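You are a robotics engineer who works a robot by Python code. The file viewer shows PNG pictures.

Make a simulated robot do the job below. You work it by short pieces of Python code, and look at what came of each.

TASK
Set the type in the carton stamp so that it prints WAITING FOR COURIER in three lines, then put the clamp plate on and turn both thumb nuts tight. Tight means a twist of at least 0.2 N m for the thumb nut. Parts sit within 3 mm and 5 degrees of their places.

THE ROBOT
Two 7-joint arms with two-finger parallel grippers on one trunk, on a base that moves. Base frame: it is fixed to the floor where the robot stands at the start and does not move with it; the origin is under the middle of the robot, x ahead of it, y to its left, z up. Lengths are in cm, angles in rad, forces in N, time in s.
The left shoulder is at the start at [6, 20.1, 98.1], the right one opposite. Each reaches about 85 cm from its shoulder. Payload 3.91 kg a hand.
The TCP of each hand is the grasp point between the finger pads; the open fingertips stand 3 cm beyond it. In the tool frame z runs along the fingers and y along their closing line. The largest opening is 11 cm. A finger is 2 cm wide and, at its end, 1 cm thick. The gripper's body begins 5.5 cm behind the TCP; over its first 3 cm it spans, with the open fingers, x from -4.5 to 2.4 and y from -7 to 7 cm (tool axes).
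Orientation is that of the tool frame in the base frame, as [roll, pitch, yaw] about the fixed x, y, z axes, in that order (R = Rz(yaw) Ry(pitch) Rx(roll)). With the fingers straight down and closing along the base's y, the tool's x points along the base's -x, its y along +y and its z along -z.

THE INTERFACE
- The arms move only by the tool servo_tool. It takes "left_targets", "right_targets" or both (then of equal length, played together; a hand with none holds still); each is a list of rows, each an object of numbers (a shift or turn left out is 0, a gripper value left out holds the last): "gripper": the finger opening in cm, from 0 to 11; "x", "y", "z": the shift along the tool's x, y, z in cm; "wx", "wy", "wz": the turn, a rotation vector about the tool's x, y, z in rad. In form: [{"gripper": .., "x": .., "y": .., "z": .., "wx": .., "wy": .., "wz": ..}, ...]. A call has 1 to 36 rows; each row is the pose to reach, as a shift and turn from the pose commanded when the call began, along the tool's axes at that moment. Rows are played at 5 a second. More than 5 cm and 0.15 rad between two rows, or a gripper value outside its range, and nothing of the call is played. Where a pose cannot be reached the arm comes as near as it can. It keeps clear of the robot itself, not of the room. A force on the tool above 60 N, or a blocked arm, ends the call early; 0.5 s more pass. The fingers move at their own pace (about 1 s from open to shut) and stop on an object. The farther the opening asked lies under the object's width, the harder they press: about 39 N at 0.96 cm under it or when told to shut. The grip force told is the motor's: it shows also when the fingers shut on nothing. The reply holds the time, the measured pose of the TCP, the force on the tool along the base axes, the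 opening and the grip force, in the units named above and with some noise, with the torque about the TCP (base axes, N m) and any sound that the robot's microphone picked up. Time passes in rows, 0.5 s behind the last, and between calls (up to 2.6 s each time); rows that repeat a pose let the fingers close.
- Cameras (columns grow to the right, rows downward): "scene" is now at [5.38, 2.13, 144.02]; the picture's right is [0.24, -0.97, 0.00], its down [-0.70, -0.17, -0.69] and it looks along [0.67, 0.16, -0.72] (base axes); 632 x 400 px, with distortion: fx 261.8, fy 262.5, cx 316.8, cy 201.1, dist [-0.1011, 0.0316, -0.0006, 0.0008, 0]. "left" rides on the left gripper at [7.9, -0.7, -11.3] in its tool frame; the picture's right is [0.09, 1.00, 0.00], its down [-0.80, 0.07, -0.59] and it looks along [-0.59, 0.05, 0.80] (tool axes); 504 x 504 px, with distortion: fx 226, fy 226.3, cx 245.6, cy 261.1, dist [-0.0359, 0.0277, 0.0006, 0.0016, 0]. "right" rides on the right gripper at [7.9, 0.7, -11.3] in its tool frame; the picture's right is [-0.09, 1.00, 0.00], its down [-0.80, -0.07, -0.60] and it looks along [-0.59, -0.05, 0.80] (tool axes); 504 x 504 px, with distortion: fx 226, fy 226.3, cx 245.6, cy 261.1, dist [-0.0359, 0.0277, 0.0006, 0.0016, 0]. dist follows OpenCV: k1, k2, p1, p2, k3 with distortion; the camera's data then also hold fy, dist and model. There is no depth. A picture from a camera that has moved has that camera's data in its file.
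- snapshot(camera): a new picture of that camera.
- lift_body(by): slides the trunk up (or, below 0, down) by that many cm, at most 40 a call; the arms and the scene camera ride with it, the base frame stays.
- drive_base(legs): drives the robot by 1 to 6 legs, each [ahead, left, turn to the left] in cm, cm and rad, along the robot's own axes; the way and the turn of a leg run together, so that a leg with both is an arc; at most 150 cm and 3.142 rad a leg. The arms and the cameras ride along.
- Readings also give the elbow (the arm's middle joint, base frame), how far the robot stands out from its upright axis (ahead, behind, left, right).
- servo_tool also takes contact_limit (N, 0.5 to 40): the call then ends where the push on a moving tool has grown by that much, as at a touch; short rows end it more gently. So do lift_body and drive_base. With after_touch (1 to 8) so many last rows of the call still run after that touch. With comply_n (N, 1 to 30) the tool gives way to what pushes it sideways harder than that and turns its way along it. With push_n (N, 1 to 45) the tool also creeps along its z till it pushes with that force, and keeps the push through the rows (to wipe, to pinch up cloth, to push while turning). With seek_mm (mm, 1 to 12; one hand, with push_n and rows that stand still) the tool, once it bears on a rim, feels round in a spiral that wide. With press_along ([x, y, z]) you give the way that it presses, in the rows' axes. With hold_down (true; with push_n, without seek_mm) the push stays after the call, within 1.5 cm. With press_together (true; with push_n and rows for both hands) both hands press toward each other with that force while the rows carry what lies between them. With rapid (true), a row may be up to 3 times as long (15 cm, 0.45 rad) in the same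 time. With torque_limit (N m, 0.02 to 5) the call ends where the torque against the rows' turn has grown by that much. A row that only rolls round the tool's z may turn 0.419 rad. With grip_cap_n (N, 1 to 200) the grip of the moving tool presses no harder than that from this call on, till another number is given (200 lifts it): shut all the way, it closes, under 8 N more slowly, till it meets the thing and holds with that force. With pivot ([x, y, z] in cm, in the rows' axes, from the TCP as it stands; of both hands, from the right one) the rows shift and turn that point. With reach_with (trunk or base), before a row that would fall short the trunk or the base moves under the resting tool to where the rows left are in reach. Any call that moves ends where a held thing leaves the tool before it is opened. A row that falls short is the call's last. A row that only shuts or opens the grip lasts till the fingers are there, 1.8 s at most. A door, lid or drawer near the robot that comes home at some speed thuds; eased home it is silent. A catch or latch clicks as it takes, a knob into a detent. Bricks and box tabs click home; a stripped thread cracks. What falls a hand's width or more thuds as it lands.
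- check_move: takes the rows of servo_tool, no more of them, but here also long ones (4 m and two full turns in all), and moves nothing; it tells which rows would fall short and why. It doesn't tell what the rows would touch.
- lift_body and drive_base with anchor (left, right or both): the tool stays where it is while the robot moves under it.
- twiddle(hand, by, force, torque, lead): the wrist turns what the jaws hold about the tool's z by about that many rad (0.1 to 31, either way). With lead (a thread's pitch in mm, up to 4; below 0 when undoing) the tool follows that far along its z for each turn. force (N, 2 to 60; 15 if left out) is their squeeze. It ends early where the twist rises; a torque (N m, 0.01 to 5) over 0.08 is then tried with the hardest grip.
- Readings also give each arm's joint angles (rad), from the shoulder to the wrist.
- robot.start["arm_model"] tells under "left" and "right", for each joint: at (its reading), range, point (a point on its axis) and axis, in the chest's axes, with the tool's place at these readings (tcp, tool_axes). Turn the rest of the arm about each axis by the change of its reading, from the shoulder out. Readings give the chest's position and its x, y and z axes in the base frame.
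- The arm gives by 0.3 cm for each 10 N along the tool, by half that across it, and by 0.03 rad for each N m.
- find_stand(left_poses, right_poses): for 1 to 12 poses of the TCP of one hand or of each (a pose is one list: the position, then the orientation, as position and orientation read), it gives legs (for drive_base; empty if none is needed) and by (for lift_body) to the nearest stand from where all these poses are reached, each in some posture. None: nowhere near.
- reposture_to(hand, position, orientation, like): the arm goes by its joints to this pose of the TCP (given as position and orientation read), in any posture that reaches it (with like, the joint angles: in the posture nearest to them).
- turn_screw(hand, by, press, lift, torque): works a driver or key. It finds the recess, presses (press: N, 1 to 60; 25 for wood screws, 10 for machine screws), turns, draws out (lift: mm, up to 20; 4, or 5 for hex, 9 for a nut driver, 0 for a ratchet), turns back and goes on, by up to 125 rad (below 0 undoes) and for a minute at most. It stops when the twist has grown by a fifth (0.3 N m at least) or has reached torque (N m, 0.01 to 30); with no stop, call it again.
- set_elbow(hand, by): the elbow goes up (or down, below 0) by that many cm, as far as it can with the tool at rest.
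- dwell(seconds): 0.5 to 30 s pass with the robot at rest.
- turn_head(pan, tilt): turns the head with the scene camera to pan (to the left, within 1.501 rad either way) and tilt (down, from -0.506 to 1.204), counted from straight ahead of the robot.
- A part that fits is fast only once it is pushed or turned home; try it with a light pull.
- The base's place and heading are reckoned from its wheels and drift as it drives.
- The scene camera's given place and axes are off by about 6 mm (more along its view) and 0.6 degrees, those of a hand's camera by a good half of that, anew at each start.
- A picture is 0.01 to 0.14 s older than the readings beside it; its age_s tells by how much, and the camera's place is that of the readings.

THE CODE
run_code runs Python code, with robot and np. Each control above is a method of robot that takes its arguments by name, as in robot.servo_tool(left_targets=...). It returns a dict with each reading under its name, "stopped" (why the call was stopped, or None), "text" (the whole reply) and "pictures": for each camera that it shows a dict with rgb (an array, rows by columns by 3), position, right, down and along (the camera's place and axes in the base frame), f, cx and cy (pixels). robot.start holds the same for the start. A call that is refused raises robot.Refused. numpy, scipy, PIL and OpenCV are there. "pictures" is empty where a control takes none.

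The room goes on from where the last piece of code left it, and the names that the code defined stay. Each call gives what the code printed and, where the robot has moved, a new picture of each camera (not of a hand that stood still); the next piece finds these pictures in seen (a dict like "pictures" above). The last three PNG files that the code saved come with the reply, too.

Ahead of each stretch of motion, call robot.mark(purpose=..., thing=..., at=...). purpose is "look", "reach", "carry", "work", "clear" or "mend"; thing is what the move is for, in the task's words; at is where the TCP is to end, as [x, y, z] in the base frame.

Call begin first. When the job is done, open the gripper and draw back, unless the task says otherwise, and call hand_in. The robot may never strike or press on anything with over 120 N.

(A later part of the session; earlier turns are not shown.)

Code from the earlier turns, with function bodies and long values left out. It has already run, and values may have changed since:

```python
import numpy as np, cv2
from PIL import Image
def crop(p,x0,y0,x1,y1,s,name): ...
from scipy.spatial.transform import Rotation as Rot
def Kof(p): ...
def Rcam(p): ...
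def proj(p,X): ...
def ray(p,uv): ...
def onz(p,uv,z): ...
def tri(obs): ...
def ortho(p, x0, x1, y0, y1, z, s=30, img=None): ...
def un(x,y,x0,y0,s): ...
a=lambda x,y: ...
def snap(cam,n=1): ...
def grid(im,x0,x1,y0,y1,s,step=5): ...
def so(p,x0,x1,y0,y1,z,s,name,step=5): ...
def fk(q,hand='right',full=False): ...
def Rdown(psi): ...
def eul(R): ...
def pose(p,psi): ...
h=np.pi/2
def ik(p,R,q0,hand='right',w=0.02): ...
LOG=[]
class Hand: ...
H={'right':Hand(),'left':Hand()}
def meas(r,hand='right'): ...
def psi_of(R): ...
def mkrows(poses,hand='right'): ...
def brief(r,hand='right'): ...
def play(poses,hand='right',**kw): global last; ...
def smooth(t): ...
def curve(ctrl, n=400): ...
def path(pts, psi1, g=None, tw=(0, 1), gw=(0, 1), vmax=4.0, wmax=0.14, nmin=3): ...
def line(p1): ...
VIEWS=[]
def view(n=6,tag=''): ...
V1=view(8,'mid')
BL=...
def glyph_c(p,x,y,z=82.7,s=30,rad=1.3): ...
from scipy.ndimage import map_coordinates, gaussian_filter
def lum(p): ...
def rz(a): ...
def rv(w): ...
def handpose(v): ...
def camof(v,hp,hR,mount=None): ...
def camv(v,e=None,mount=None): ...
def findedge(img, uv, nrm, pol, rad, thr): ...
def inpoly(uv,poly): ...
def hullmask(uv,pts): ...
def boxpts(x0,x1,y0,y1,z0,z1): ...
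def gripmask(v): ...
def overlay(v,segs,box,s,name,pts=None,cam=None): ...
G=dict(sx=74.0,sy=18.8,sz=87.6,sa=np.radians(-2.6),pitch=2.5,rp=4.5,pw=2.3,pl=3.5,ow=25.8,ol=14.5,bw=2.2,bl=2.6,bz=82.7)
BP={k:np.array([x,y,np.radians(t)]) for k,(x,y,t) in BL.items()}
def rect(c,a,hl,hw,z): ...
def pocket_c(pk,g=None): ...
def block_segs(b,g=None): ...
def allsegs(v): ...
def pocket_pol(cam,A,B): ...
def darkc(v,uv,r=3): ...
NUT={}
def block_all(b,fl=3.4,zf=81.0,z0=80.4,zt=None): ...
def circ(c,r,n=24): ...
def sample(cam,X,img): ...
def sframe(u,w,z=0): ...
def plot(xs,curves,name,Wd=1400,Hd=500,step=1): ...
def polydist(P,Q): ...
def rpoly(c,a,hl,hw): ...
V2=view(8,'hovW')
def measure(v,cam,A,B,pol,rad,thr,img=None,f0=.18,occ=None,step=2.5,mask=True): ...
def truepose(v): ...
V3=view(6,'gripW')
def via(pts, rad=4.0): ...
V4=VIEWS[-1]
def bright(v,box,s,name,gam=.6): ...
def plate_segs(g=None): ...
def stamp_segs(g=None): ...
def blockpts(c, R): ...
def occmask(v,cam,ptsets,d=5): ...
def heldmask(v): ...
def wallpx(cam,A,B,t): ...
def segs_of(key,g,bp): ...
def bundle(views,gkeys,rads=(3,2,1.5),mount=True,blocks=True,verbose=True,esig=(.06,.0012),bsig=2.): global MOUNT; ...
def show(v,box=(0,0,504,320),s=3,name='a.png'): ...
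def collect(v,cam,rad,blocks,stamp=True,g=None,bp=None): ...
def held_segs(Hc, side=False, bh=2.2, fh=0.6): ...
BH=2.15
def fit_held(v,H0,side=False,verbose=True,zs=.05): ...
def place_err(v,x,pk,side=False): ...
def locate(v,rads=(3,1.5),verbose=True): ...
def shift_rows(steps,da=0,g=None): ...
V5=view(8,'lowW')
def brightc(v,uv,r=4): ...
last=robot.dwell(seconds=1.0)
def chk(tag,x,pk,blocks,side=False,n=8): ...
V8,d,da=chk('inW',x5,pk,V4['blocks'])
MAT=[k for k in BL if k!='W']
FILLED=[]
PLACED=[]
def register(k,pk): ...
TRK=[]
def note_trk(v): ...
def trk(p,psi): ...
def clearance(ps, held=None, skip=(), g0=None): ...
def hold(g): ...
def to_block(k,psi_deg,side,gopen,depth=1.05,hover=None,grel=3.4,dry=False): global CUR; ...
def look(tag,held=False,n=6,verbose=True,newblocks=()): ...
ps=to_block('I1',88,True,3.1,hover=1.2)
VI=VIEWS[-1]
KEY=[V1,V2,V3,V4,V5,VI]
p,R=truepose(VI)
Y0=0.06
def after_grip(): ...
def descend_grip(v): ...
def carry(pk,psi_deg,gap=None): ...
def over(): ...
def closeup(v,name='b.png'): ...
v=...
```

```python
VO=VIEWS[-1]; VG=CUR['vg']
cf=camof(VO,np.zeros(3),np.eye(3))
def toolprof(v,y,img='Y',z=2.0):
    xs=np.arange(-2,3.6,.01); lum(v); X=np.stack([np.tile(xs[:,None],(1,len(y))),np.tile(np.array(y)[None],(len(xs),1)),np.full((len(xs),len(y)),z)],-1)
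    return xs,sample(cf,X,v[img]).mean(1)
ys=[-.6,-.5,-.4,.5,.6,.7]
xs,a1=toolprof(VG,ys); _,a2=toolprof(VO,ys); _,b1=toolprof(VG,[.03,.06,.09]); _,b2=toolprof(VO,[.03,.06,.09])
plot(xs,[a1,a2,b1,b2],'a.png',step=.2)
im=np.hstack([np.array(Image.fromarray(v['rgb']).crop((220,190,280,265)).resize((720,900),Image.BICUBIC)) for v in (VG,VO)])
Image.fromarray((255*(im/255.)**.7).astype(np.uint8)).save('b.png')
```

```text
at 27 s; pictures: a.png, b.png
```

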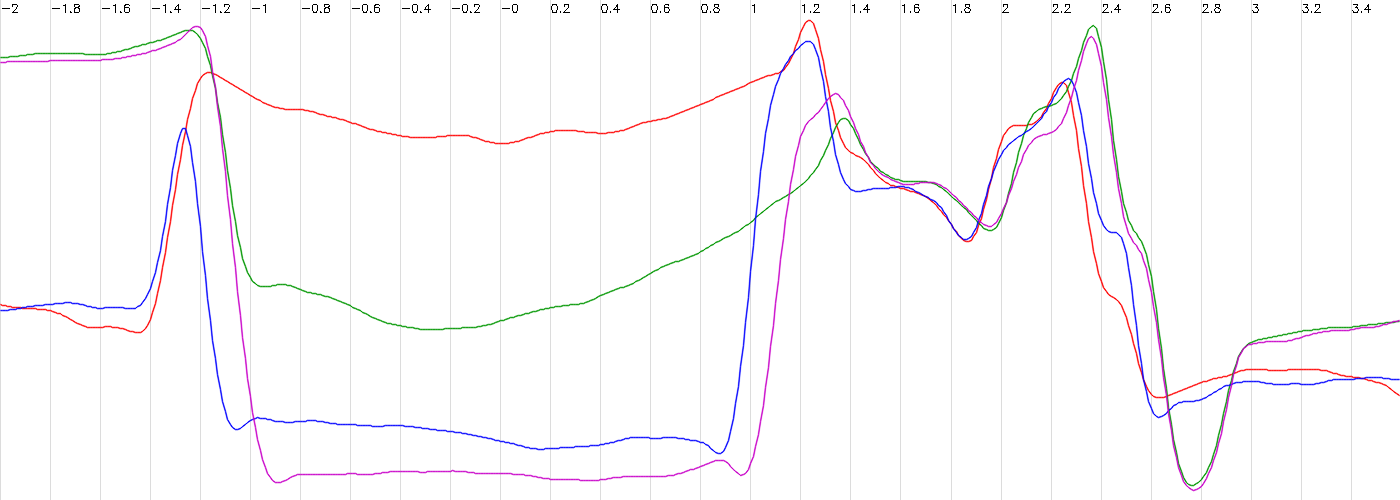

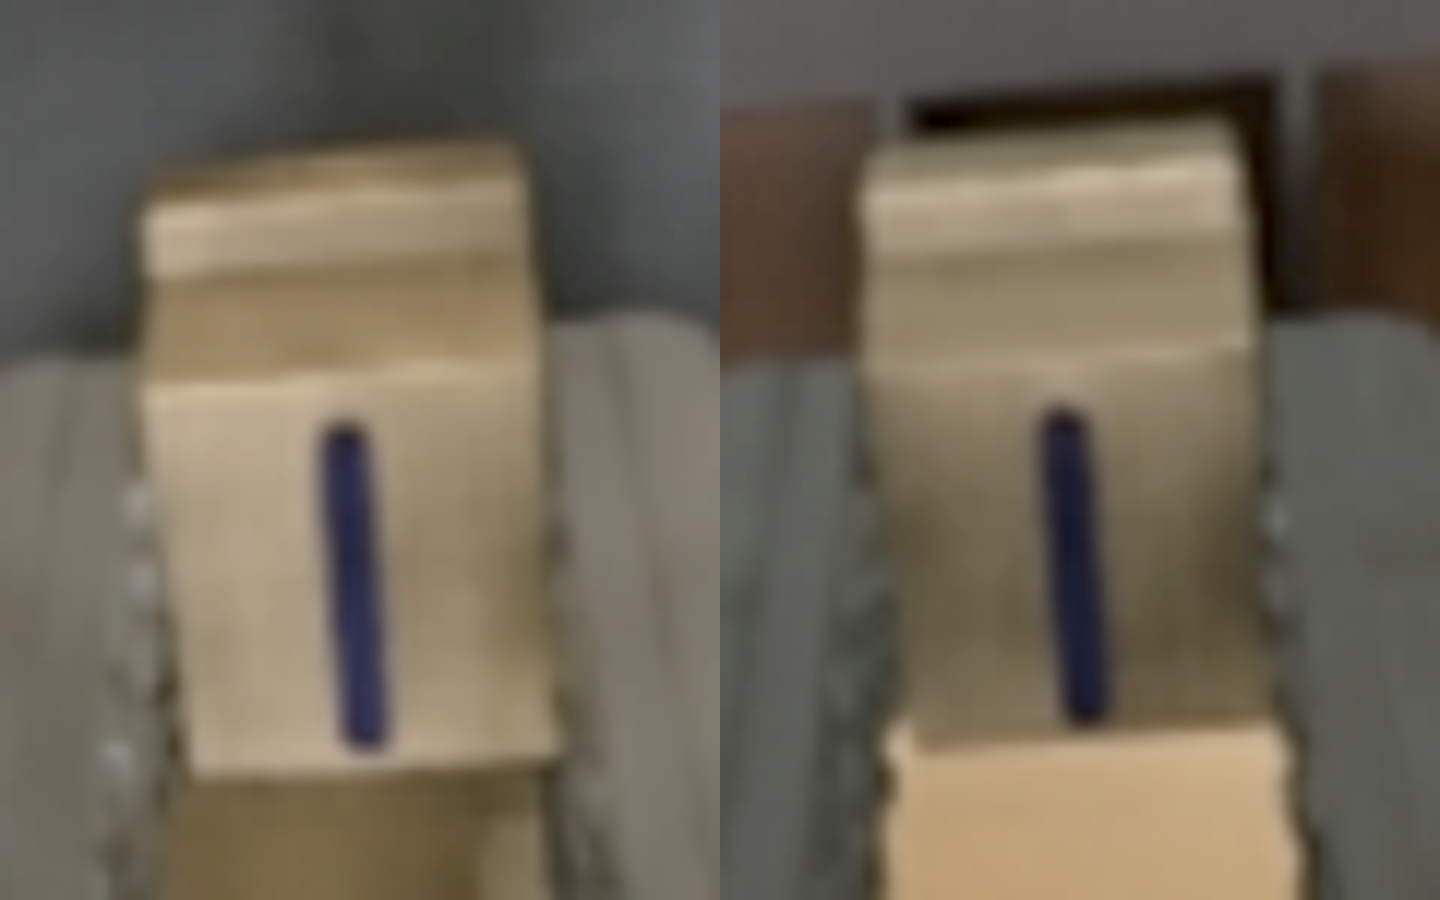

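```python
CUR['x']=np.array([0.01,Y0+.01,2.2,0])
x=fit_held(VO,CUR['x'][:3],True,zs=.02)
OB=bundle(KEY+[VO],[k for k in G if k not in('pitch','s3','swo')],rads=(1.5,)); KEY.append(VO)
print(BP['@W']-np.r_[pocket_c((1,-3))[:2],G['sa']])
CUR['xx']=np.array([0.01,Y0+.01,2.2,0]); d,da=place_err(VO,CUR['xx'],CUR['pk']); print(d,da)
dz=d[2]+.12
r=play(shift_rows([[d[0]*.8,d[1]*.8,dz*.4],[d[0],d[1],dz]],da))
v=over(); closeup(v)
xs,a3=toolprof(v,ys); _,b3=toolprof(v,[.03,.06,.09]); plot(xs,[a2,a3,b2,b3],'a.png',step=.2)
```

```text
held [0.016 0.066 2.209 0.003] [(4, 0.3), None, (10, -0.45), (10, -0.78), (5, -0.03), (5, -0.03), (8, -0.09)]
{'sx': 73.605, 'sy': 18.348, 'sz': 87.715, 'sa': -0.039, 'pitch': 2.5, 'rp': 4.635, 'pw': 2.296, 'pl': 3.508, 'ow': 25.944, 'ol': 14.682, 'bw': 2.218, 'bl': 2.616, 'bz': 82.735, 't': 0.637, 'px': 90.786, 'py': 17.594, 'pz': 88.3, 'pa': -0.04, 'qw': 25.676, 'ql': 14.547, 's7': 17.295, 's3': 7.372, 'sl': 2.775, 'swo': 0.0, 'up': 1.501}
mount [-0.0208 -0.2327 -0.0055  0.0012 -0.0034 -0.0075]
mid {'B': (397, 0.12), 'S': (156, 0.08), 'Q': (1, 0.39)} [-0.058 -0.022  0.073 -0.001  0.    -0.   ]
hovW {'B': (331, 0.08), 'S': (145, 0.06)} [ 0.02   0.036  0.004 -0.001  0.001 -0.   ]
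gripW {'B': (343, 0.1), 'S': (56, 0.12)} [-0.097  0.056 -0.057  0.     0.001  0.001]
hovP_W {'B': (120, 0.12), 'S': (169, 0.09), 'Q': (36, 0.04)} [ 0.075 -0.143 -0.028  0.001 -0.    -0.001]
lowW {'B': (112, 0.14), 'S': (169, 0.08), 'Q': (41, 0.04)} [ 0.059  0.06   0.008  0.001 -0.001  0.001]
hovI1 {'B': (238, 0.08), 'S': (42, 0.12)} [-0.048  0.045 -0.036 -0.001  0.     0.   ]
overI1 {'S': (610, 0.09), '@': (25, 0.08), 'Q': (13, 0.17)} [ 0.05  -0.033  0.036  0.    -0.    -0.   ]
[-0.02098409 -0.01275851  0.01546026]
[-0.03898066  0.25776678 -0.35678364] -0.0010710211331438346
t 27.3 stop None p [78.01 15.82 92.18] dp [-0.22  0.02 -0.07] dw [-0.0057 -0.0038  0.0028] F [-0.3, 0.3, 0.1] T [0.02, 0.02, -0.01] w 2.11 gf 31.1 q [-0.262, 0.794, -0.131, 1.166, -0.272, 1.253, 0.298] {}
overI1 {'S': (611, 0.09), '@': (27, 0.06), 'Q': (1, 0.21)} [ 0.087 -0.11   0.017 -0.     0.001 -0.001]
  track [-0.072 -0.115 -0.024] [-0.0055 -0.0032  0.002 ]
held [-3.400e-02  6.000e-02  2.211e+00  1.000e-03] [(4, 0.32), None, (10, -0.42), (10, -0.74), (5, -0.23), (5, -0.34), (8, -0.08)]
  to pocket [-0.048 -0.056 -0.154] -0.0027
at 27 s; pictures: scene, right, b.png, a.png
```

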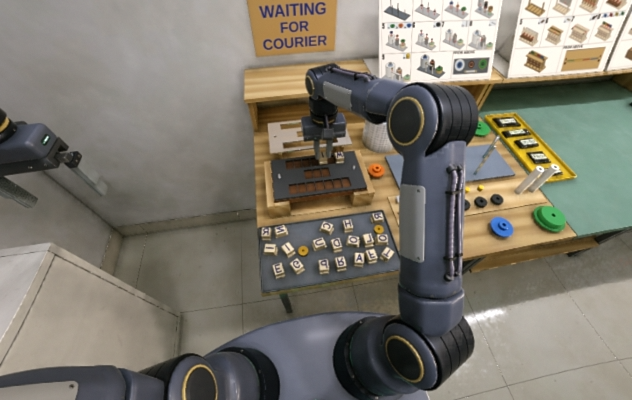

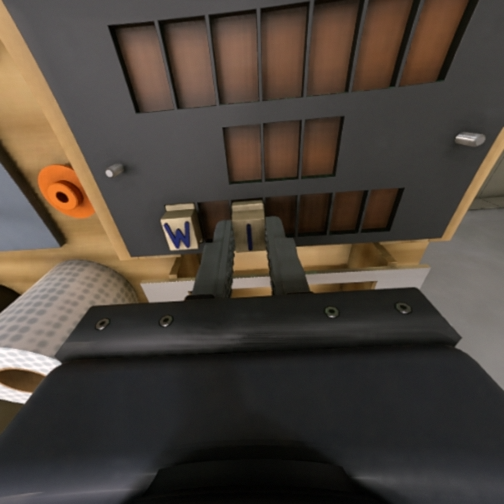

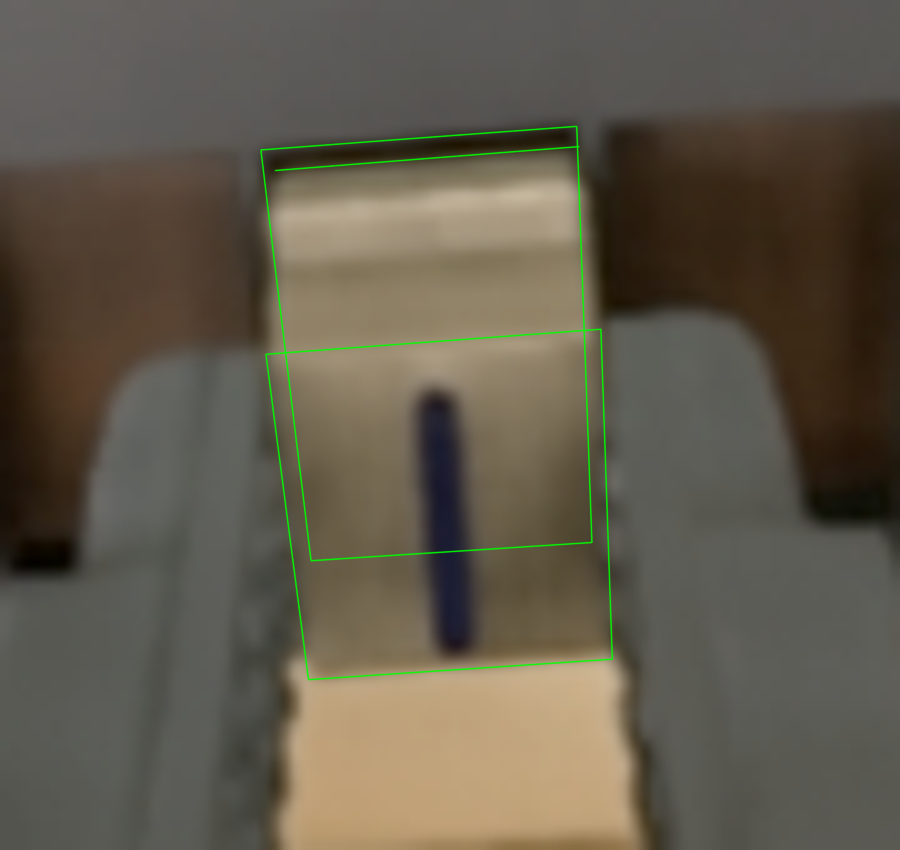

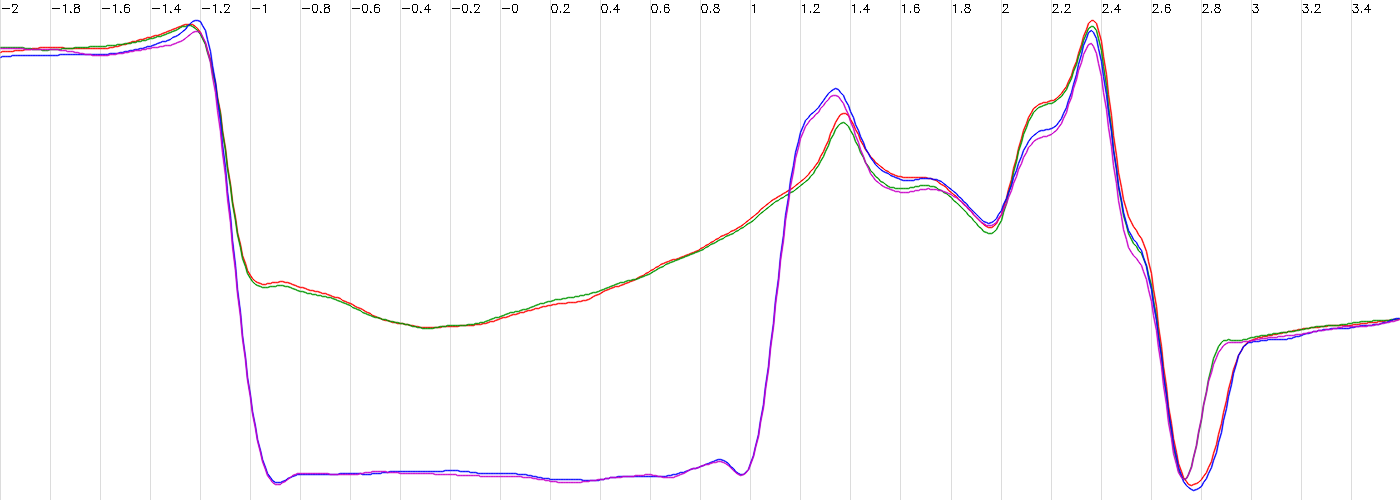

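```python
def insert(d=None,da=0,deep=.66):
    d=CUR['d'] if d is None else np.array(d); g=-d[2]
    zs=[-(g-.06)]+[-(g+.22),-(g+.5),-(g+deep)] if g<.6 else list(np.linspace(-.25,-(g+.2),int(np.ceil(g/.45))+1))+[-(g+.5),-(g+deep)]
    r=play(shift_rows([[d[0],d[1],z] for z in zs],da),contact_limit=8)
    v=look('in'+CUR['k'],held=True); d2,da2=place_err(v,CUR['xx'],CUR['pk']); print('  depth/off',np.round(d2,3),round(da2,4))
    x=fit_held(v,CUR['xx'][:3],CUR['side'],zs=.1); CUR['vin']=v; CUR['d2']=d2
    return v
v=insert([-.055,-.05,-.154]); closeup(v)
```

```text
t 28.4 stop None p [78.05 15.66 91.53] dp [-0.12 -0.09  0.1 ] dw [-0.0037 -0.0029  0.0028] F [-0.7, 1.7, 0.6] T [0.06, 0.0, 0.0] w 2.11 gf 31.3 q [-0.253, 0.799, -0.131, 1.178, -0.271, 1.234, 0.297] {}
inI1 {'S': (622, 0.1), '@': (26, 0.11)} [ 0.064 -0.043 -0.042  0.001  0.    -0.   ]
  track [-0.075 -0.163  0.03 ] [-0.0033 -0.0019  0.0015]
  depth/off [0.016 0.033 0.605] -0.0021
held [-0.06   0.063  2.279  0.003] [(7, 0.15), (8, 0.27), (10, -0.23), (10, -0.53), (5, -0.14), (5, 0.07), None]
at 28 s; pictures: scene, right, b.png
```

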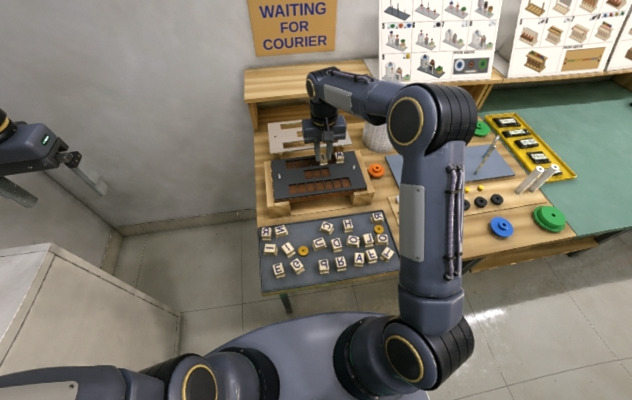

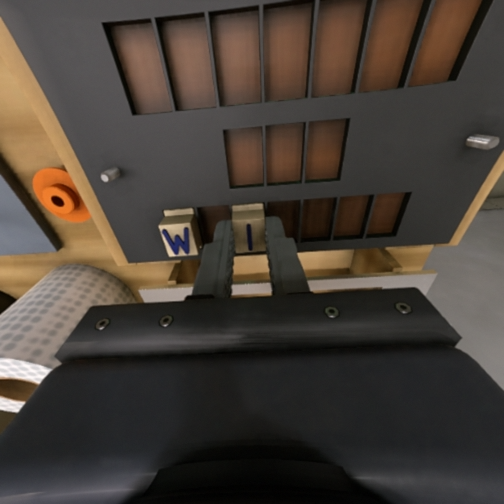

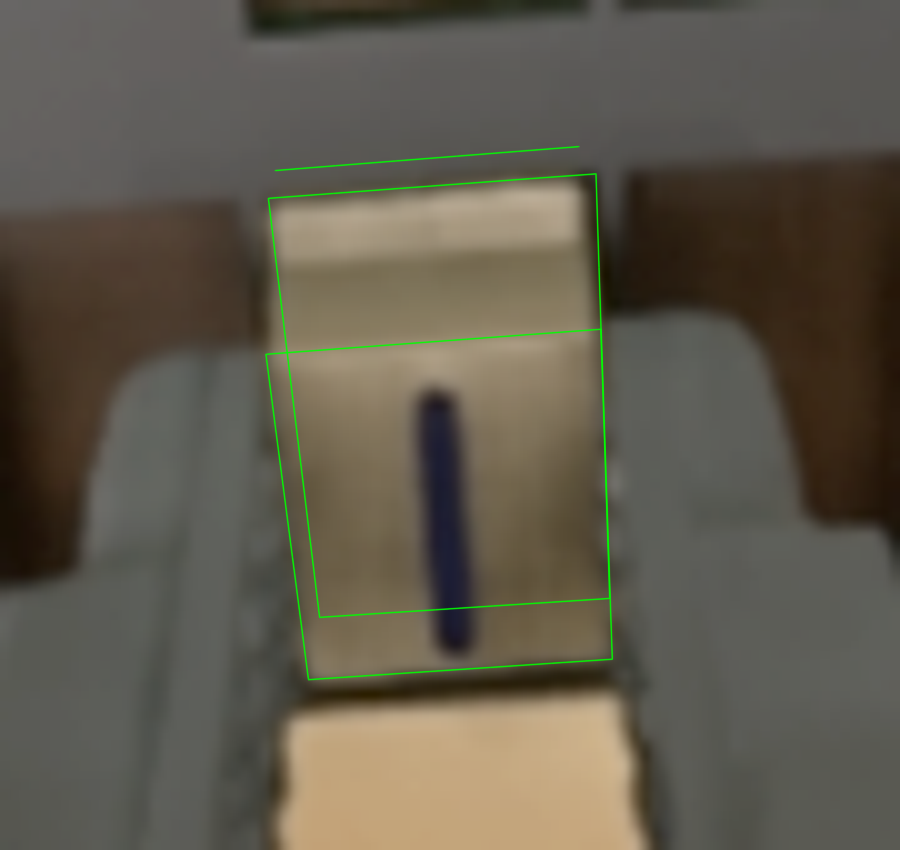

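```python
TRK.clear()
for v in VIEWS:
    if v['tag'] in('hovW','gripW','hovP_W','inW','hovI1','gripI1','overI1','inI1'): note_trk(v)
register('I1',(1,-1))
def fetch(k,psi,side=False,gopen=None,depth=1.28,hover=None,grel=None):
    gopen=gopen or (3.1 if side else 3.5); grel=grel or (3.0 if CUR['side'] else 3.4)
    ps=to_block(k,psi,side,gopen,depth,hover,grel)
    g_old=H['right'].g; H['right'].g=grel; gaps=clearance(ps); H['right'].g=g_old
    assert min(list(gaps.values())+[1])>.08,gaps
    robot.mark(purpose='reach',thing='type '+k[0],at=[float(x) for x in CUR['tgt']])
    if hover:
        r=play(ps); v=look('hov'+k); note_trk(v); bundle([v],[],rads=(1.5,),mount=False,blocks=[k],verbose=False,esig=(.1,.0015)); return descend_grip(v)
    r=play(ps+[(ps[-1][0],ps[-1][1],1.3 if side else 1.7)]); return after_grip()
def over(zs=.15):
    v=look('over'+CUR['k'],held=True,n=8)
    x=CUR['x'].copy(); sh=held_shift(CUR['vg'],v,x); x[2]+=sh
    CUR['xx']=x; x[3]=0; fit_held(v,x[:3],CUR['side'],zs=.02)
    d,da=place_err(v,x,CUR['pk']); CUR['d'],CUR['da']=d,da
    print('  slip',round(sh,3),'to pocket',np.round(d,3),round(da,4)); return v
def held_shift(va,vb,x):
    # slip along the fingers, from the raised letter seen in both pictures
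    cf=camof(va,np.zeros(3),np.eye(3)); hx,hy=(1.15,.95) if CUR['side'] else (.93,1.15)
    gx,gy=np.meshgrid(np.arange(-hx+.15,hx+.05,.04),np.arange(-hy,hy,.04),indexing='ij'); X=np.stack([gx+x[0],gy+x[1],np.full_like(gx,x[2]-.12)],-1)
    def feat(v,dz,dy=0):
        a_=np.log(np.clip(sample(cf,X+[0,dy,dz],lum(v)),5,None)); return a_-gaussian_filter(a_,8)
    A=feat(va,0); dzs=np.arange(-.3,.5,.01); cs=[np.corrcoef(A.ravel(),feat(vb,z).ravel())[0,1] for z in dzs]
    return float(dzs[int(np.argmax(cs))])
print('test',held_shift(VG,VO,np.array([0,Y0,2.0])))
v=fetch('O1',67,side=True,gopen=3.0,depth=1.22); closeup(v,'c.png')
if 2.0<last['right_grip_width']<2.3:
    v=carry((0,0),-2); show(v); closeup(v)
```

```text
test 0.18000000000000044
O1 rows 14 gaps {'O1': 0.37, '@I1': 0.32} every row is in reach
t 32.7 stop None p [53.19 12.81 84.41] dp [-0.17 -0.05 -0.2 ] dw [ 0.0021 -0.0026 -0.0022] F [1.0, -0.3, -0.9] T [-0.01, 0.0, 0.01] w 2.12 gf 31.1 q [-0.157, 0.323, 0.005, 2.25, -0.553, 0.7, -0.557] {}
gripO1 {'B': (315, 0.14), 'S': (9, 0.1)} [-0.077 -0.115  0.016 -0.     0.     0.001]
  track [-0.226 -0.125 -0.205] [ 0.0019 -0.002  -0.0012]
  by map [-0.065  0.026  1.673]
held [-0.141  0.056  1.678  0.005] [(8, 0.25), (8, 0.04), (10, -0.17), (10, -0.28), (5, -0.01), (5, 0.1), (8, -0.17)]
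carry rows 13 gaps {'stamp': 0.36} every row is in reach
t 35.8 stop None p [73.27 18.43 92.09] dp [-0.29  0.01 -0.03] dw [-0.0026  0.0011  0.0028] F [-0.3, -0.7, 1.5] T [0.0, 0.0, 0.01] w 2.12 gf 31.6 q [-0.314, 0.693, -0.093, 1.384, -0.309, 1.171, 0.414] {}
overO1 {'S': (427, 0.08), '@': (12, 0.21)} [ 0.038 -0.078 -0.019 -0.001 -0.001  0.001]
  track [-0.263 -0.097 -0.077] [-0.0037  0.0005  0.0041]
held [-0.154  0.054  1.673  0.002] [None, (5, -0.12), (9, -0.12), (5, -0.43), (5, 0.12), (5, -0.06), (8, -0.02)]
  slip -0.01 to pocket [ 0.161 -0.014 -0.515] -0.0037
at 36 s; pictures: scene, right, c.png, a.png, b.png
```

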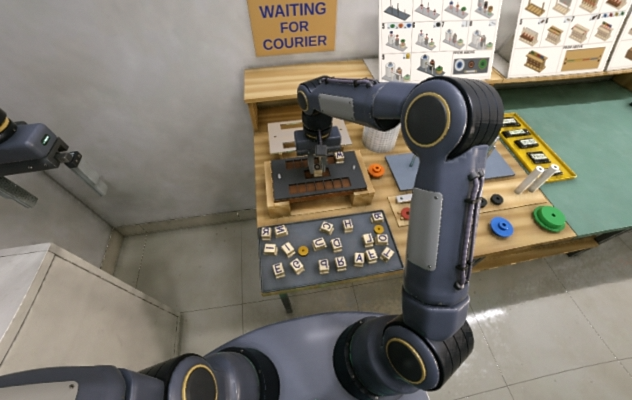

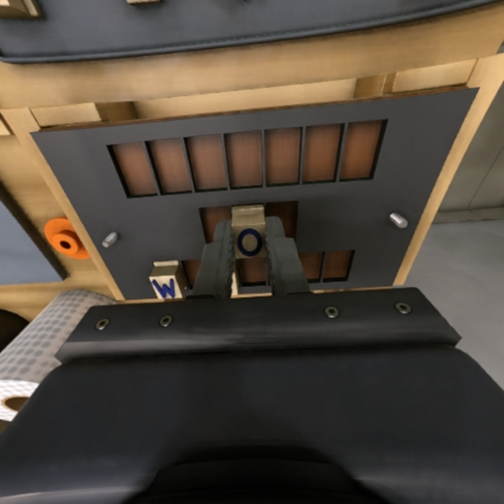

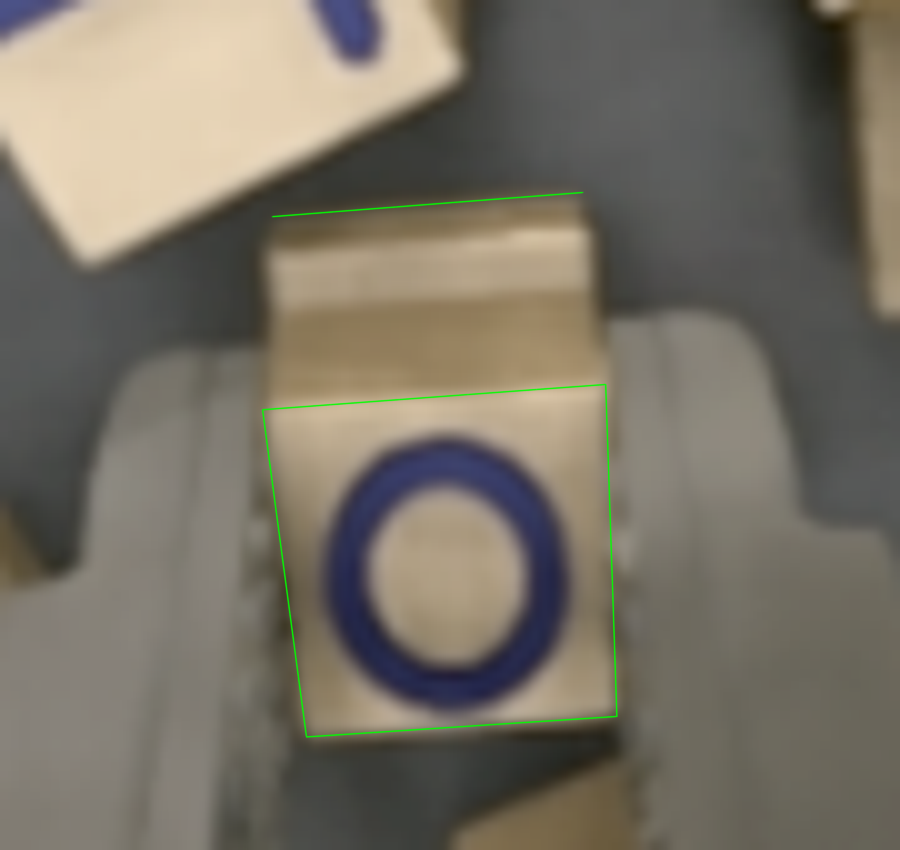

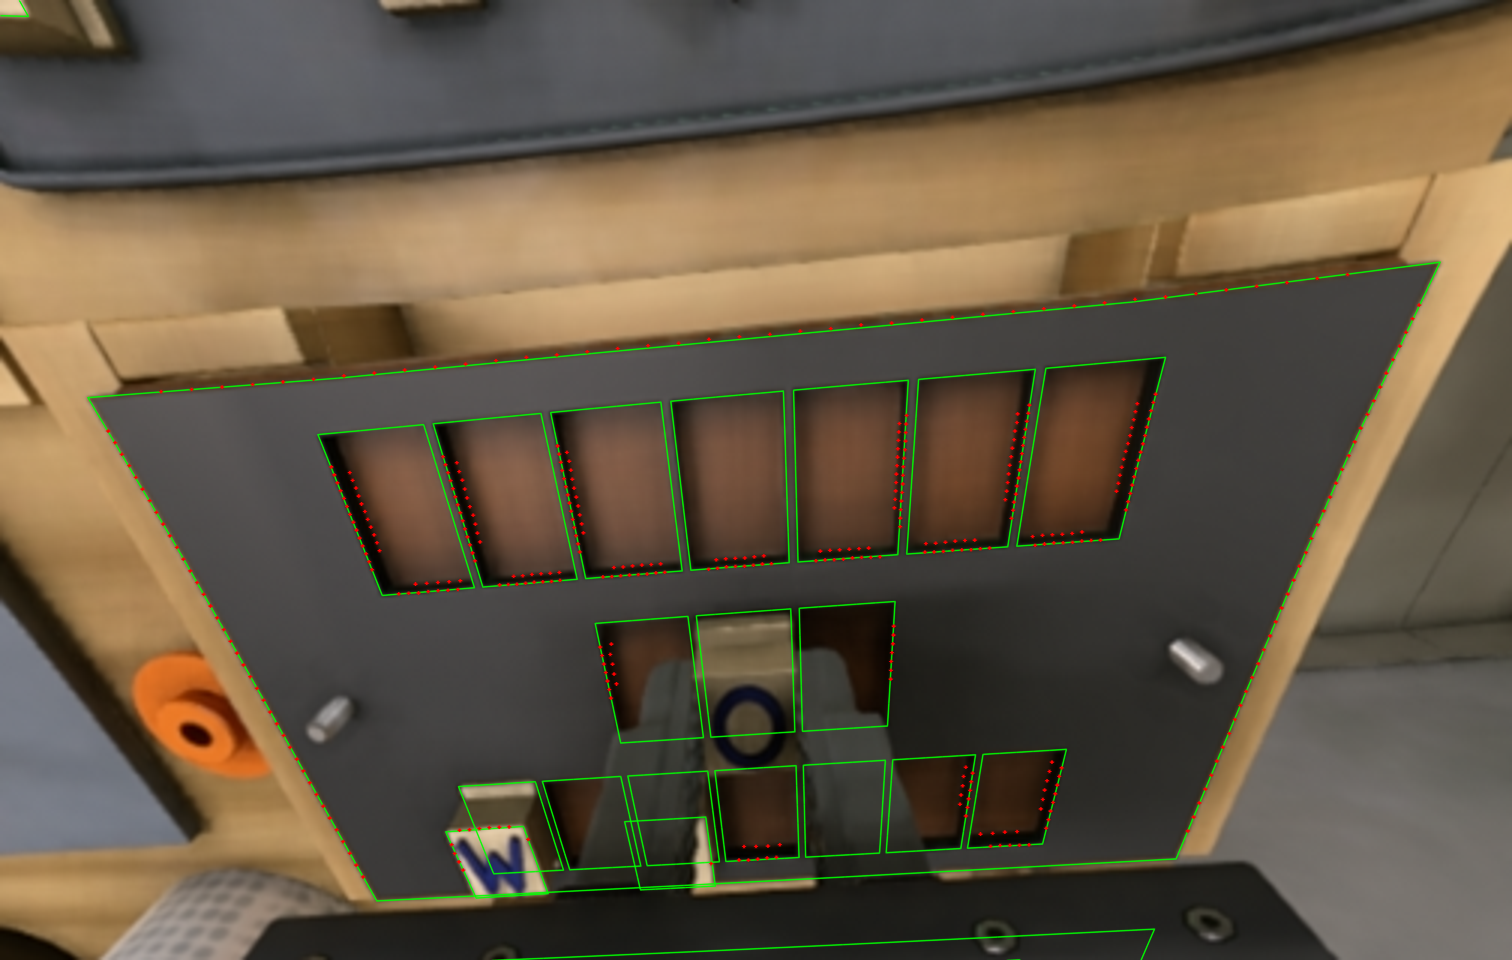

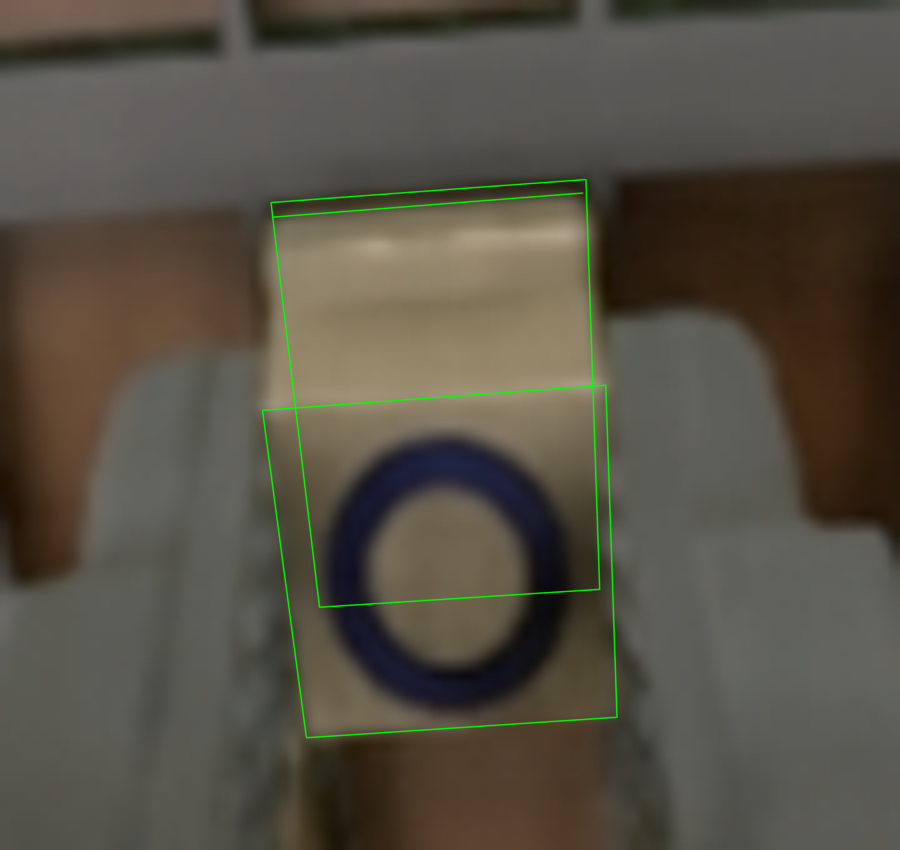

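```python
def rim(gap=.15):
    d,da=CUR['d'],CUR['da']; dz=d[2]+gap
    n=2 if dz>-.8 else 4
    fr=[.4,1] if n==2 else [.15,.5,.85,1]
    r=play(shift_rows([[d[0]*min(1,.8+i),d[1]*min(1,.8+i),dz*f_] for i,f_ in enumerate(fr)],da)); return over()
def seat():
    d=CUR['d']
    if not(np.abs(d[:2]).max()<.035 and d[2]>-.7 and abs(CUR['da'])<.01): v=rim()
    d=CUR['d']; assert np.abs(d[:2]).max()<.16 and abs(last['right_force'][2])<3,'check'
    v=insert(da=CUR['da'] if abs(CUR['da'])>.006 else 0); closeup(v)
    ok=last['stopped'] is None and CUR['d2'][2]>.5 and last['right_force'][2]<6
    print('SEATED' if ok else 'NOT SEATED')
    if ok: register(CUR['k'],CUR['pk'])
    return ok
CUR['x'][0]+=.02; CUR['d']=place_err(v,CUR['x']*[1,1,1,0],CUR['pk'])[0]
ok=seat()
```

```text
t 36.5 stop None p [73.58 18.36 91.58] dp [-0.17 -0.05 -0.19] dw [-0.0025  0.0021 -0.0035] F [0.4, -0.8, -0.7] T [0.0, 0.0, 0.02] w 2.12 gf 31.0 q [-0.311, 0.705, -0.094, 1.375, -0.307, 1.166, 0.417] {}
overO1 {'S': (441, 0.08), '@': (13, 0.18)} [ 0.005 -0.069  0.024 -0.001  0.     0.001]
  track [-0.14  -0.133 -0.155] [-0.0041  0.0019 -0.001 ]
held [-1.440e-01  5.700e-02  1.674e+00  1.000e-03] [(1, 1.24), (6, -0.0), (10, -0.16), (7, -0.46), (5, -0.04), (5, -0.04), (8, -0.0)]
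  slip -0.01 to pocket [-0.118  0.038 -0.081] 0.0051
t 38.0 stop stopped in row 4 (right hand): the force on the tool changed by as much as was asked; the commanded pose now lies on the row's line, as far along as the tool got p [73.56 18.42 91.35] dp [0. 0. 0.] dw [0. 0. 0.] F [-2.4, 0.8, 2.9] T [0.04, 0.03, 0.08] w 2.12 gf 31.3 q [-0.309, 0.709, -0.094, 1.377, -0.305, 1.162, 0.417] {}
inO1 {'S': (431, 0.07), '@': (10, 0.26)} [-0.021 -0.058  0.032 -0.001 -0.001 -0.   ]
  track [-0.019 -0.07   0.078] [-0.0015 -0.0021  0.0009]
  depth/off [-0.048 -0.042  0.105] 0.0037
held [-0.202  0.051  1.747  0.002] [(1, 1.42), (8, -0.03), (10, -0.15), (8, -0.39), (5, 0.05), (5, 0.14), (8, -0.07)]
NOT SEATED
at 38 s; pictures: scene, right, b.png
```

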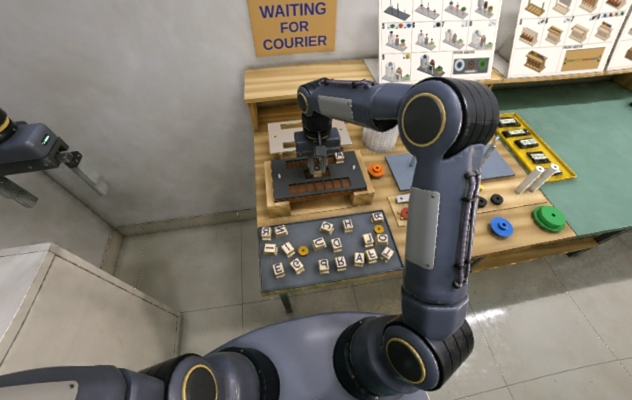

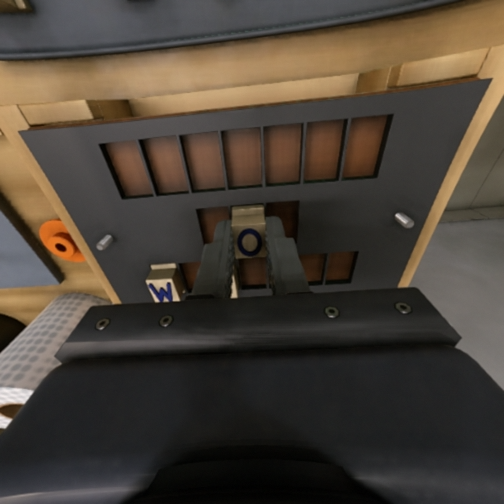

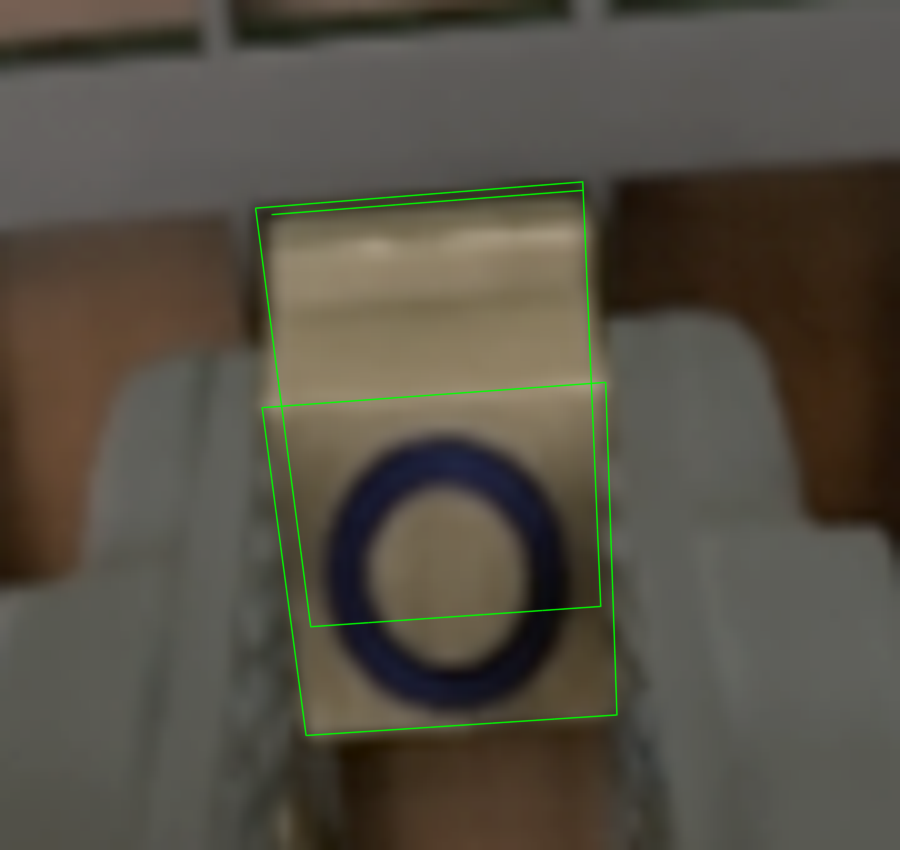

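```python
hd=H['right']; prev=LOG[-2]; hd.p=np.array([prev[1][0]-.118,prev[1][1]+.038,91.40]); hd.R=prev[2]; hd.psi=psi_of(hd.R)
CUR['x'][0]-=.02
robot.mark(purpose='mend',thing='type O',at=[73.5,18.35,90.85])
r=play(shift_rows([[-.04,-.015,.17],[-.08,-.03,.22]])); v=over()
```

```text
t 38.7 stop None p [73.4  18.22 91.68] dp [-0.15 -0.2   0.06] dw [-0.0025  0.0031 -0.0005] F [0.2, 0.0, -0.3] T [-0.01, -0.01, 0.01] w 2.12 gf 31.4 q [-0.312, 0.702, -0.096, 1.382, -0.307, 1.164, 0.421] {}
overO1 {'S': (427, 0.08), '@': (11, 0.22)} [ 0.031  0.046 -0.037 -0.    -0.001  0.   ]
  track [-0.099 -0.093  0.009] [-0.0043  0.0012 -0.0008]
held [-1.640e-01  5.600e-02  1.678e+00  1.000e-03] [(1, 1.4), (6, -0.18), (10, -0.21), (8, -0.4), (5, 0.11), (5, 0.0), (8, -0.11)]
  slip -0.01 to pocket [ 0.016 -0.008 -0.096] 0.0049
at 39 s; pictures: scene
```

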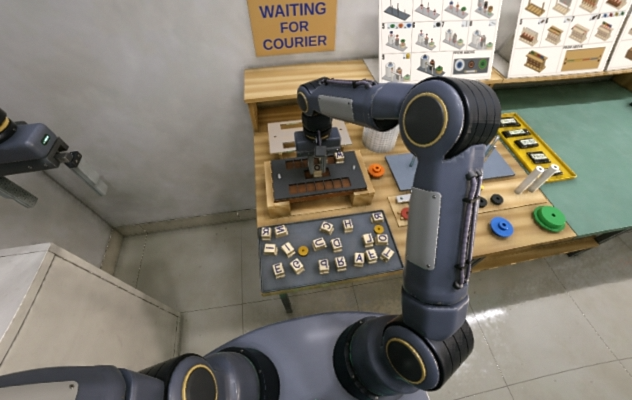

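```python
robot.mark(purpose='carry',thing='type O',at=[73.5,18.35,90.85])
CUR['d'][:2]=[0,-.005]; ok=seat()
```

```text
t 39.8 stop None p [73.34 18.31 90.78] dp [-0.21 -0.1  -0.08] dw [-0.0015  0.0031 -0.0005] F [0.4, 1.5, 1.4] T [0.06, -0.05, 0.0] w 2.12 gf 30.9 q [-0.307, 0.71, -0.096, 1.395, -0.307, 1.141, 0.419] {}
inO1 {'S': (422, 0.07), '@': (7, 0.31)} [ 0.124 -0.037 -0.02  -0.    -0.001  0.001]
  track [-0.095 -0.129 -0.034] [-0.0033  0.0012 -0.    ]
  depth/off [0.013 0.029 0.703] 0.0041
held [-1.390e-01  5.400e-02  1.688e+00  1.000e-03] [(4, 0.81), (8, 0.2), (10, -0.16), (8, -0.3), (5, 0.01), (5, -0.02), None]
SEATED
at 40 s; pictures: scene, right, b.png
```

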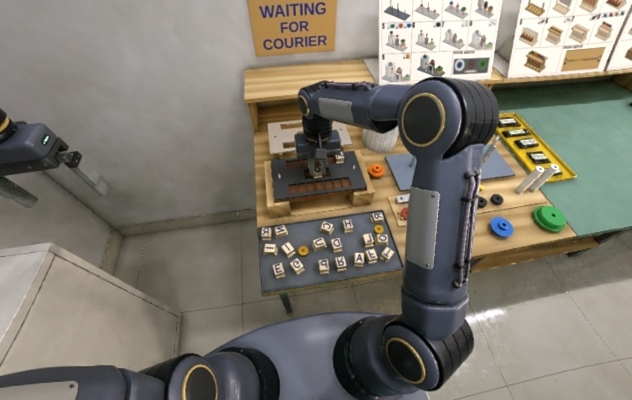

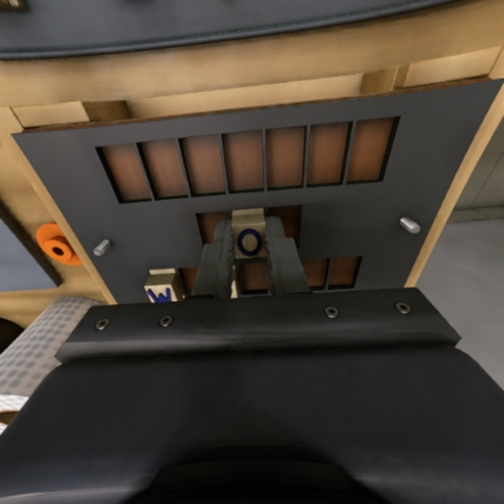

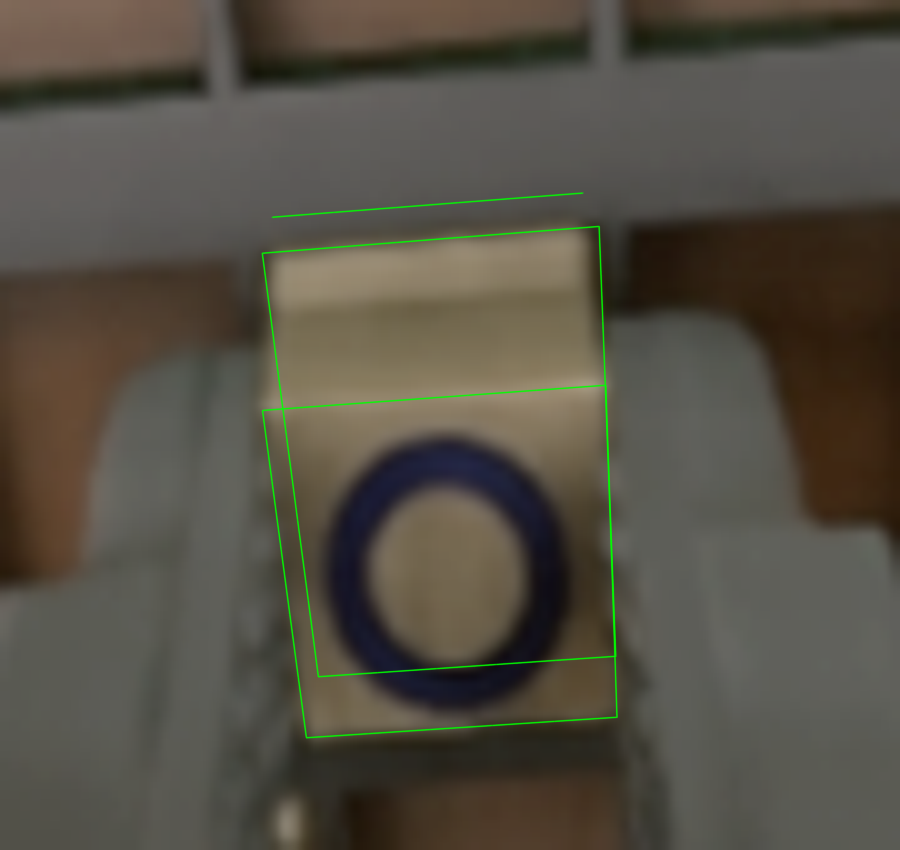

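```python
SLOW=[]
def note_slow(v):
    p,R=truepose(v); SLOW.append((p,psi_of(R),p-v['cmd'][0],Rot.from_matrix(R@v['cmd'][1].T).as_rotvec()))
for v in VIEWS:
    if v['tag'] in('inW','inI1') or v is VIEWS[-1]: locate(v,verbose=False); note_slow(v)
def slow(p,psi):
    w=np.array([1/(0.3+(np.linalg.norm(t[0]-p)/12)**2+(((t[1]-psi+np.pi)%(2*np.pi)-np.pi)/1.)**2) for t in SLOW]); w/=w.sum()
    return w@np.array([t[2] for t in SLOW]), (w@np.array([t[3] for t in SLOW]))[2]
def carry(pk,psi_deg,gap=None):
    x=CUR['x']; psi=np.radians(psi_deg); psi+=(G['sa']-psi+np.pi/4)%h-np.pi/4; CUR['pk']=pk
    nb=any((pk[0],pk[1]+s_) in FILLED for s_ in(-1,1)); gap=gap or (2.05 if nb else .45)
    c=pocket_c(pk); tgt=c+[0,0,gap]-Rdown(psi)@(x[:3]+[0,0,BH]); e,ew=slow(tgt,psi); end=tgt-e+[0,0,.5]
    hd=H['right']; p0=hd.p; zt=max(95.3,end[2]+2.0)
    pts=via([p0,[p0[0],p0[1],95.3 if p0[0]>56 else 94.3],[end[0],end[1],zt],end],[4.5,min(2.5,zt-end[2]-.5)])
    s=np.linalg.norm(np.diff(pts,axis=0),axis=1).sum()
    ps=path(pts,psi-ew,tw=(2.8/s,1-(zt-end[2])*.5/s),vmax=4.2)
    ps+=[(end-[0,0,z],ps[-1][1],None) for z in(.3,.5)]
    gaps=clearance(ps,held=CUR['side'],skip=[CUR['k']]); cm=robot.check_move(right_targets=mkrows(ps))['text']
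    print('carry rows',len(ps),'gaps',gaps,cm)
    assert cm=='every row is in reach' and min(list(gaps.values())+[1])>.05
    robot.mark(purpose='carry',thing='type '+CUR['k'][0],at=[float(u) for u in tgt-[0,0,gap+.68]])
    r=play(ps); v=over(); CUR['vo']=v; return v
def rim(gap=.12,shrink=.4):
    d,da=CUR['d'].copy(),CUR['da']; dz=d[2]+gap; v=VIEWS[-1]; p,R=truepose(v)
    e,ew=slow(p,psi_of(R)); d[:2]+=shrink*((p-v['cmd'][0])-e)[:2]
    n=2 if dz>-.8 else 5
    fr=[.45,1] if n==2 else [.12,.42,.72,.9,1]
    r=play(shift_rows([[d[0]*min(1,.8+i),d[1]*min(1,.8+i),dz*f_] for i,f_ in enumerate(fr)],da)); v=over(); note_slow(v); return v
def insert(d=None,da=0,deep=.69):
    d=CUR['d'] if d is None else np.array(d); g=-d[2]; hd=H['right']
    zs=([-(g-.08)] if (g>.25 or np.abs(d[:2]).max()>.04) else [])+[-(g+.2),-(g+.5),-(g+deep)]
    rows=shift_rows([[d[0],d[1],z] for z in zs],da); off=hd.p[2]-last['right_position'][2]
    r=play(rows,contact_limit=8)
    if r['stopped']: hd.p=np.r_[rows[-1][0][:2],r['right_position'][2]+off]; hd.R=rows[-1][1]; hd.psi=hd.psi_to
    v=look('in'+CUR['k'],held=True); d2,da2=place_err(v,CUR['xx'],CUR['pk']); print('  depth/off',np.round(d2,3),round(da2,4))
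    CUR['vin']=v; CUR['d2']=d2
    return v
def seat(force=False):
    d=CUR['d']
    if not force and not(np.abs(d[:2]).max()<.045 and d[2]>-.7 and abs(CUR['da'])<.01): v=rim()
    d=CUR['d']
    if np.abs(d[:2]).max()>.075 and not force: print('OFF at the rim'); return False
    assert abs(last['right_force'][2])<3
    v=insert(da=CUR['da'] if abs(CUR['da'])>.006 else 0); closeup(v)
    ok=last['stopped'] is None and CUR['d2'][2]>.55 and last['right_force'][2]<6
    print('SEATED' if ok else 'NOT SEATED')
    if ok: register(CUR['k'],CUR['pk'])
    return ok
v=fetch('F',-87,depth=1.25); closeup(v,'c.png')
if 2.4<last['right_grip_width']<2.7:
    v=carry((0,-1),88); show(v); closeup(v)
```

```text
F rows 16 gaps {'stamp': 0.15, 'L': 0.26, 'F': 0.41, '@O1': 0.34} every row is in reach
t 44.5 stop None p [48.3  9.4 84.7] dp [-0.13 -0.06  0.12] dw [-0.0013  0.0055 -0.0034] F [-0.2, 0.9, 0.0] T [0.0, 0.0, -0.03] w 2.51 gf 30.8 q [-0.457, 0.187, -0.426, 2.405, -0.469, 0.639, 1.951] {}
gripF {'B': (56, 0.17)} [-0.056  0.224  0.027  0.    -0.001 -0.002]
  track [-0.2    0.177  0.08 ] [-0.0003  0.0048 -0.0051]
  by map [-0.251  0.004  1.921]
held [ 0.131  0.05   1.918 -0.003] [(10, 0.3), (10, 0.11), (4, 0.13), (8, -0.04), (3, 0.04), (5, 0.12), (10, -0.1)]
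carry rows 28 gaps {'@O1': 0.4} every row is in reach
t 50.6 stop None p [73.52 15.82 93.76] dp [-0.11 -0.21 -0.09] dw [ 0.002  -0.0007 -0.002 ] F [-0.2, -0.3, 0.1] T [0.01, 0.03, -0.03] w 2.51 gf 30.5 q [-0.222, 0.649, -0.005, 1.368, -0.36, 1.222, -1.171] {}
overF {'B': (139, 0.13), 'S': (259, 0.13), '@': (64, 0.14), 'Q': (87, 0.22)} [ 0.03   0.143 -0.013  0.001 -0.001  0.001]
  track [-0.121  0.026 -0.035] [ 0.0034 -0.0032 -0.0016]
held [ 1.480e-01  5.000e-02  1.894e+00 -1.000e-03] [(4, 1.02), (7, 0.0), (3, -0.13), (8, -0.15), (5, -0.14), (4, 0.11), (13, -0.05)]
  slip -0.03 to pocket [ 0.043 -0.088 -2.058] -0.0003
at 51 s; pictures: scene, right, c.png, a.png, b.png
```

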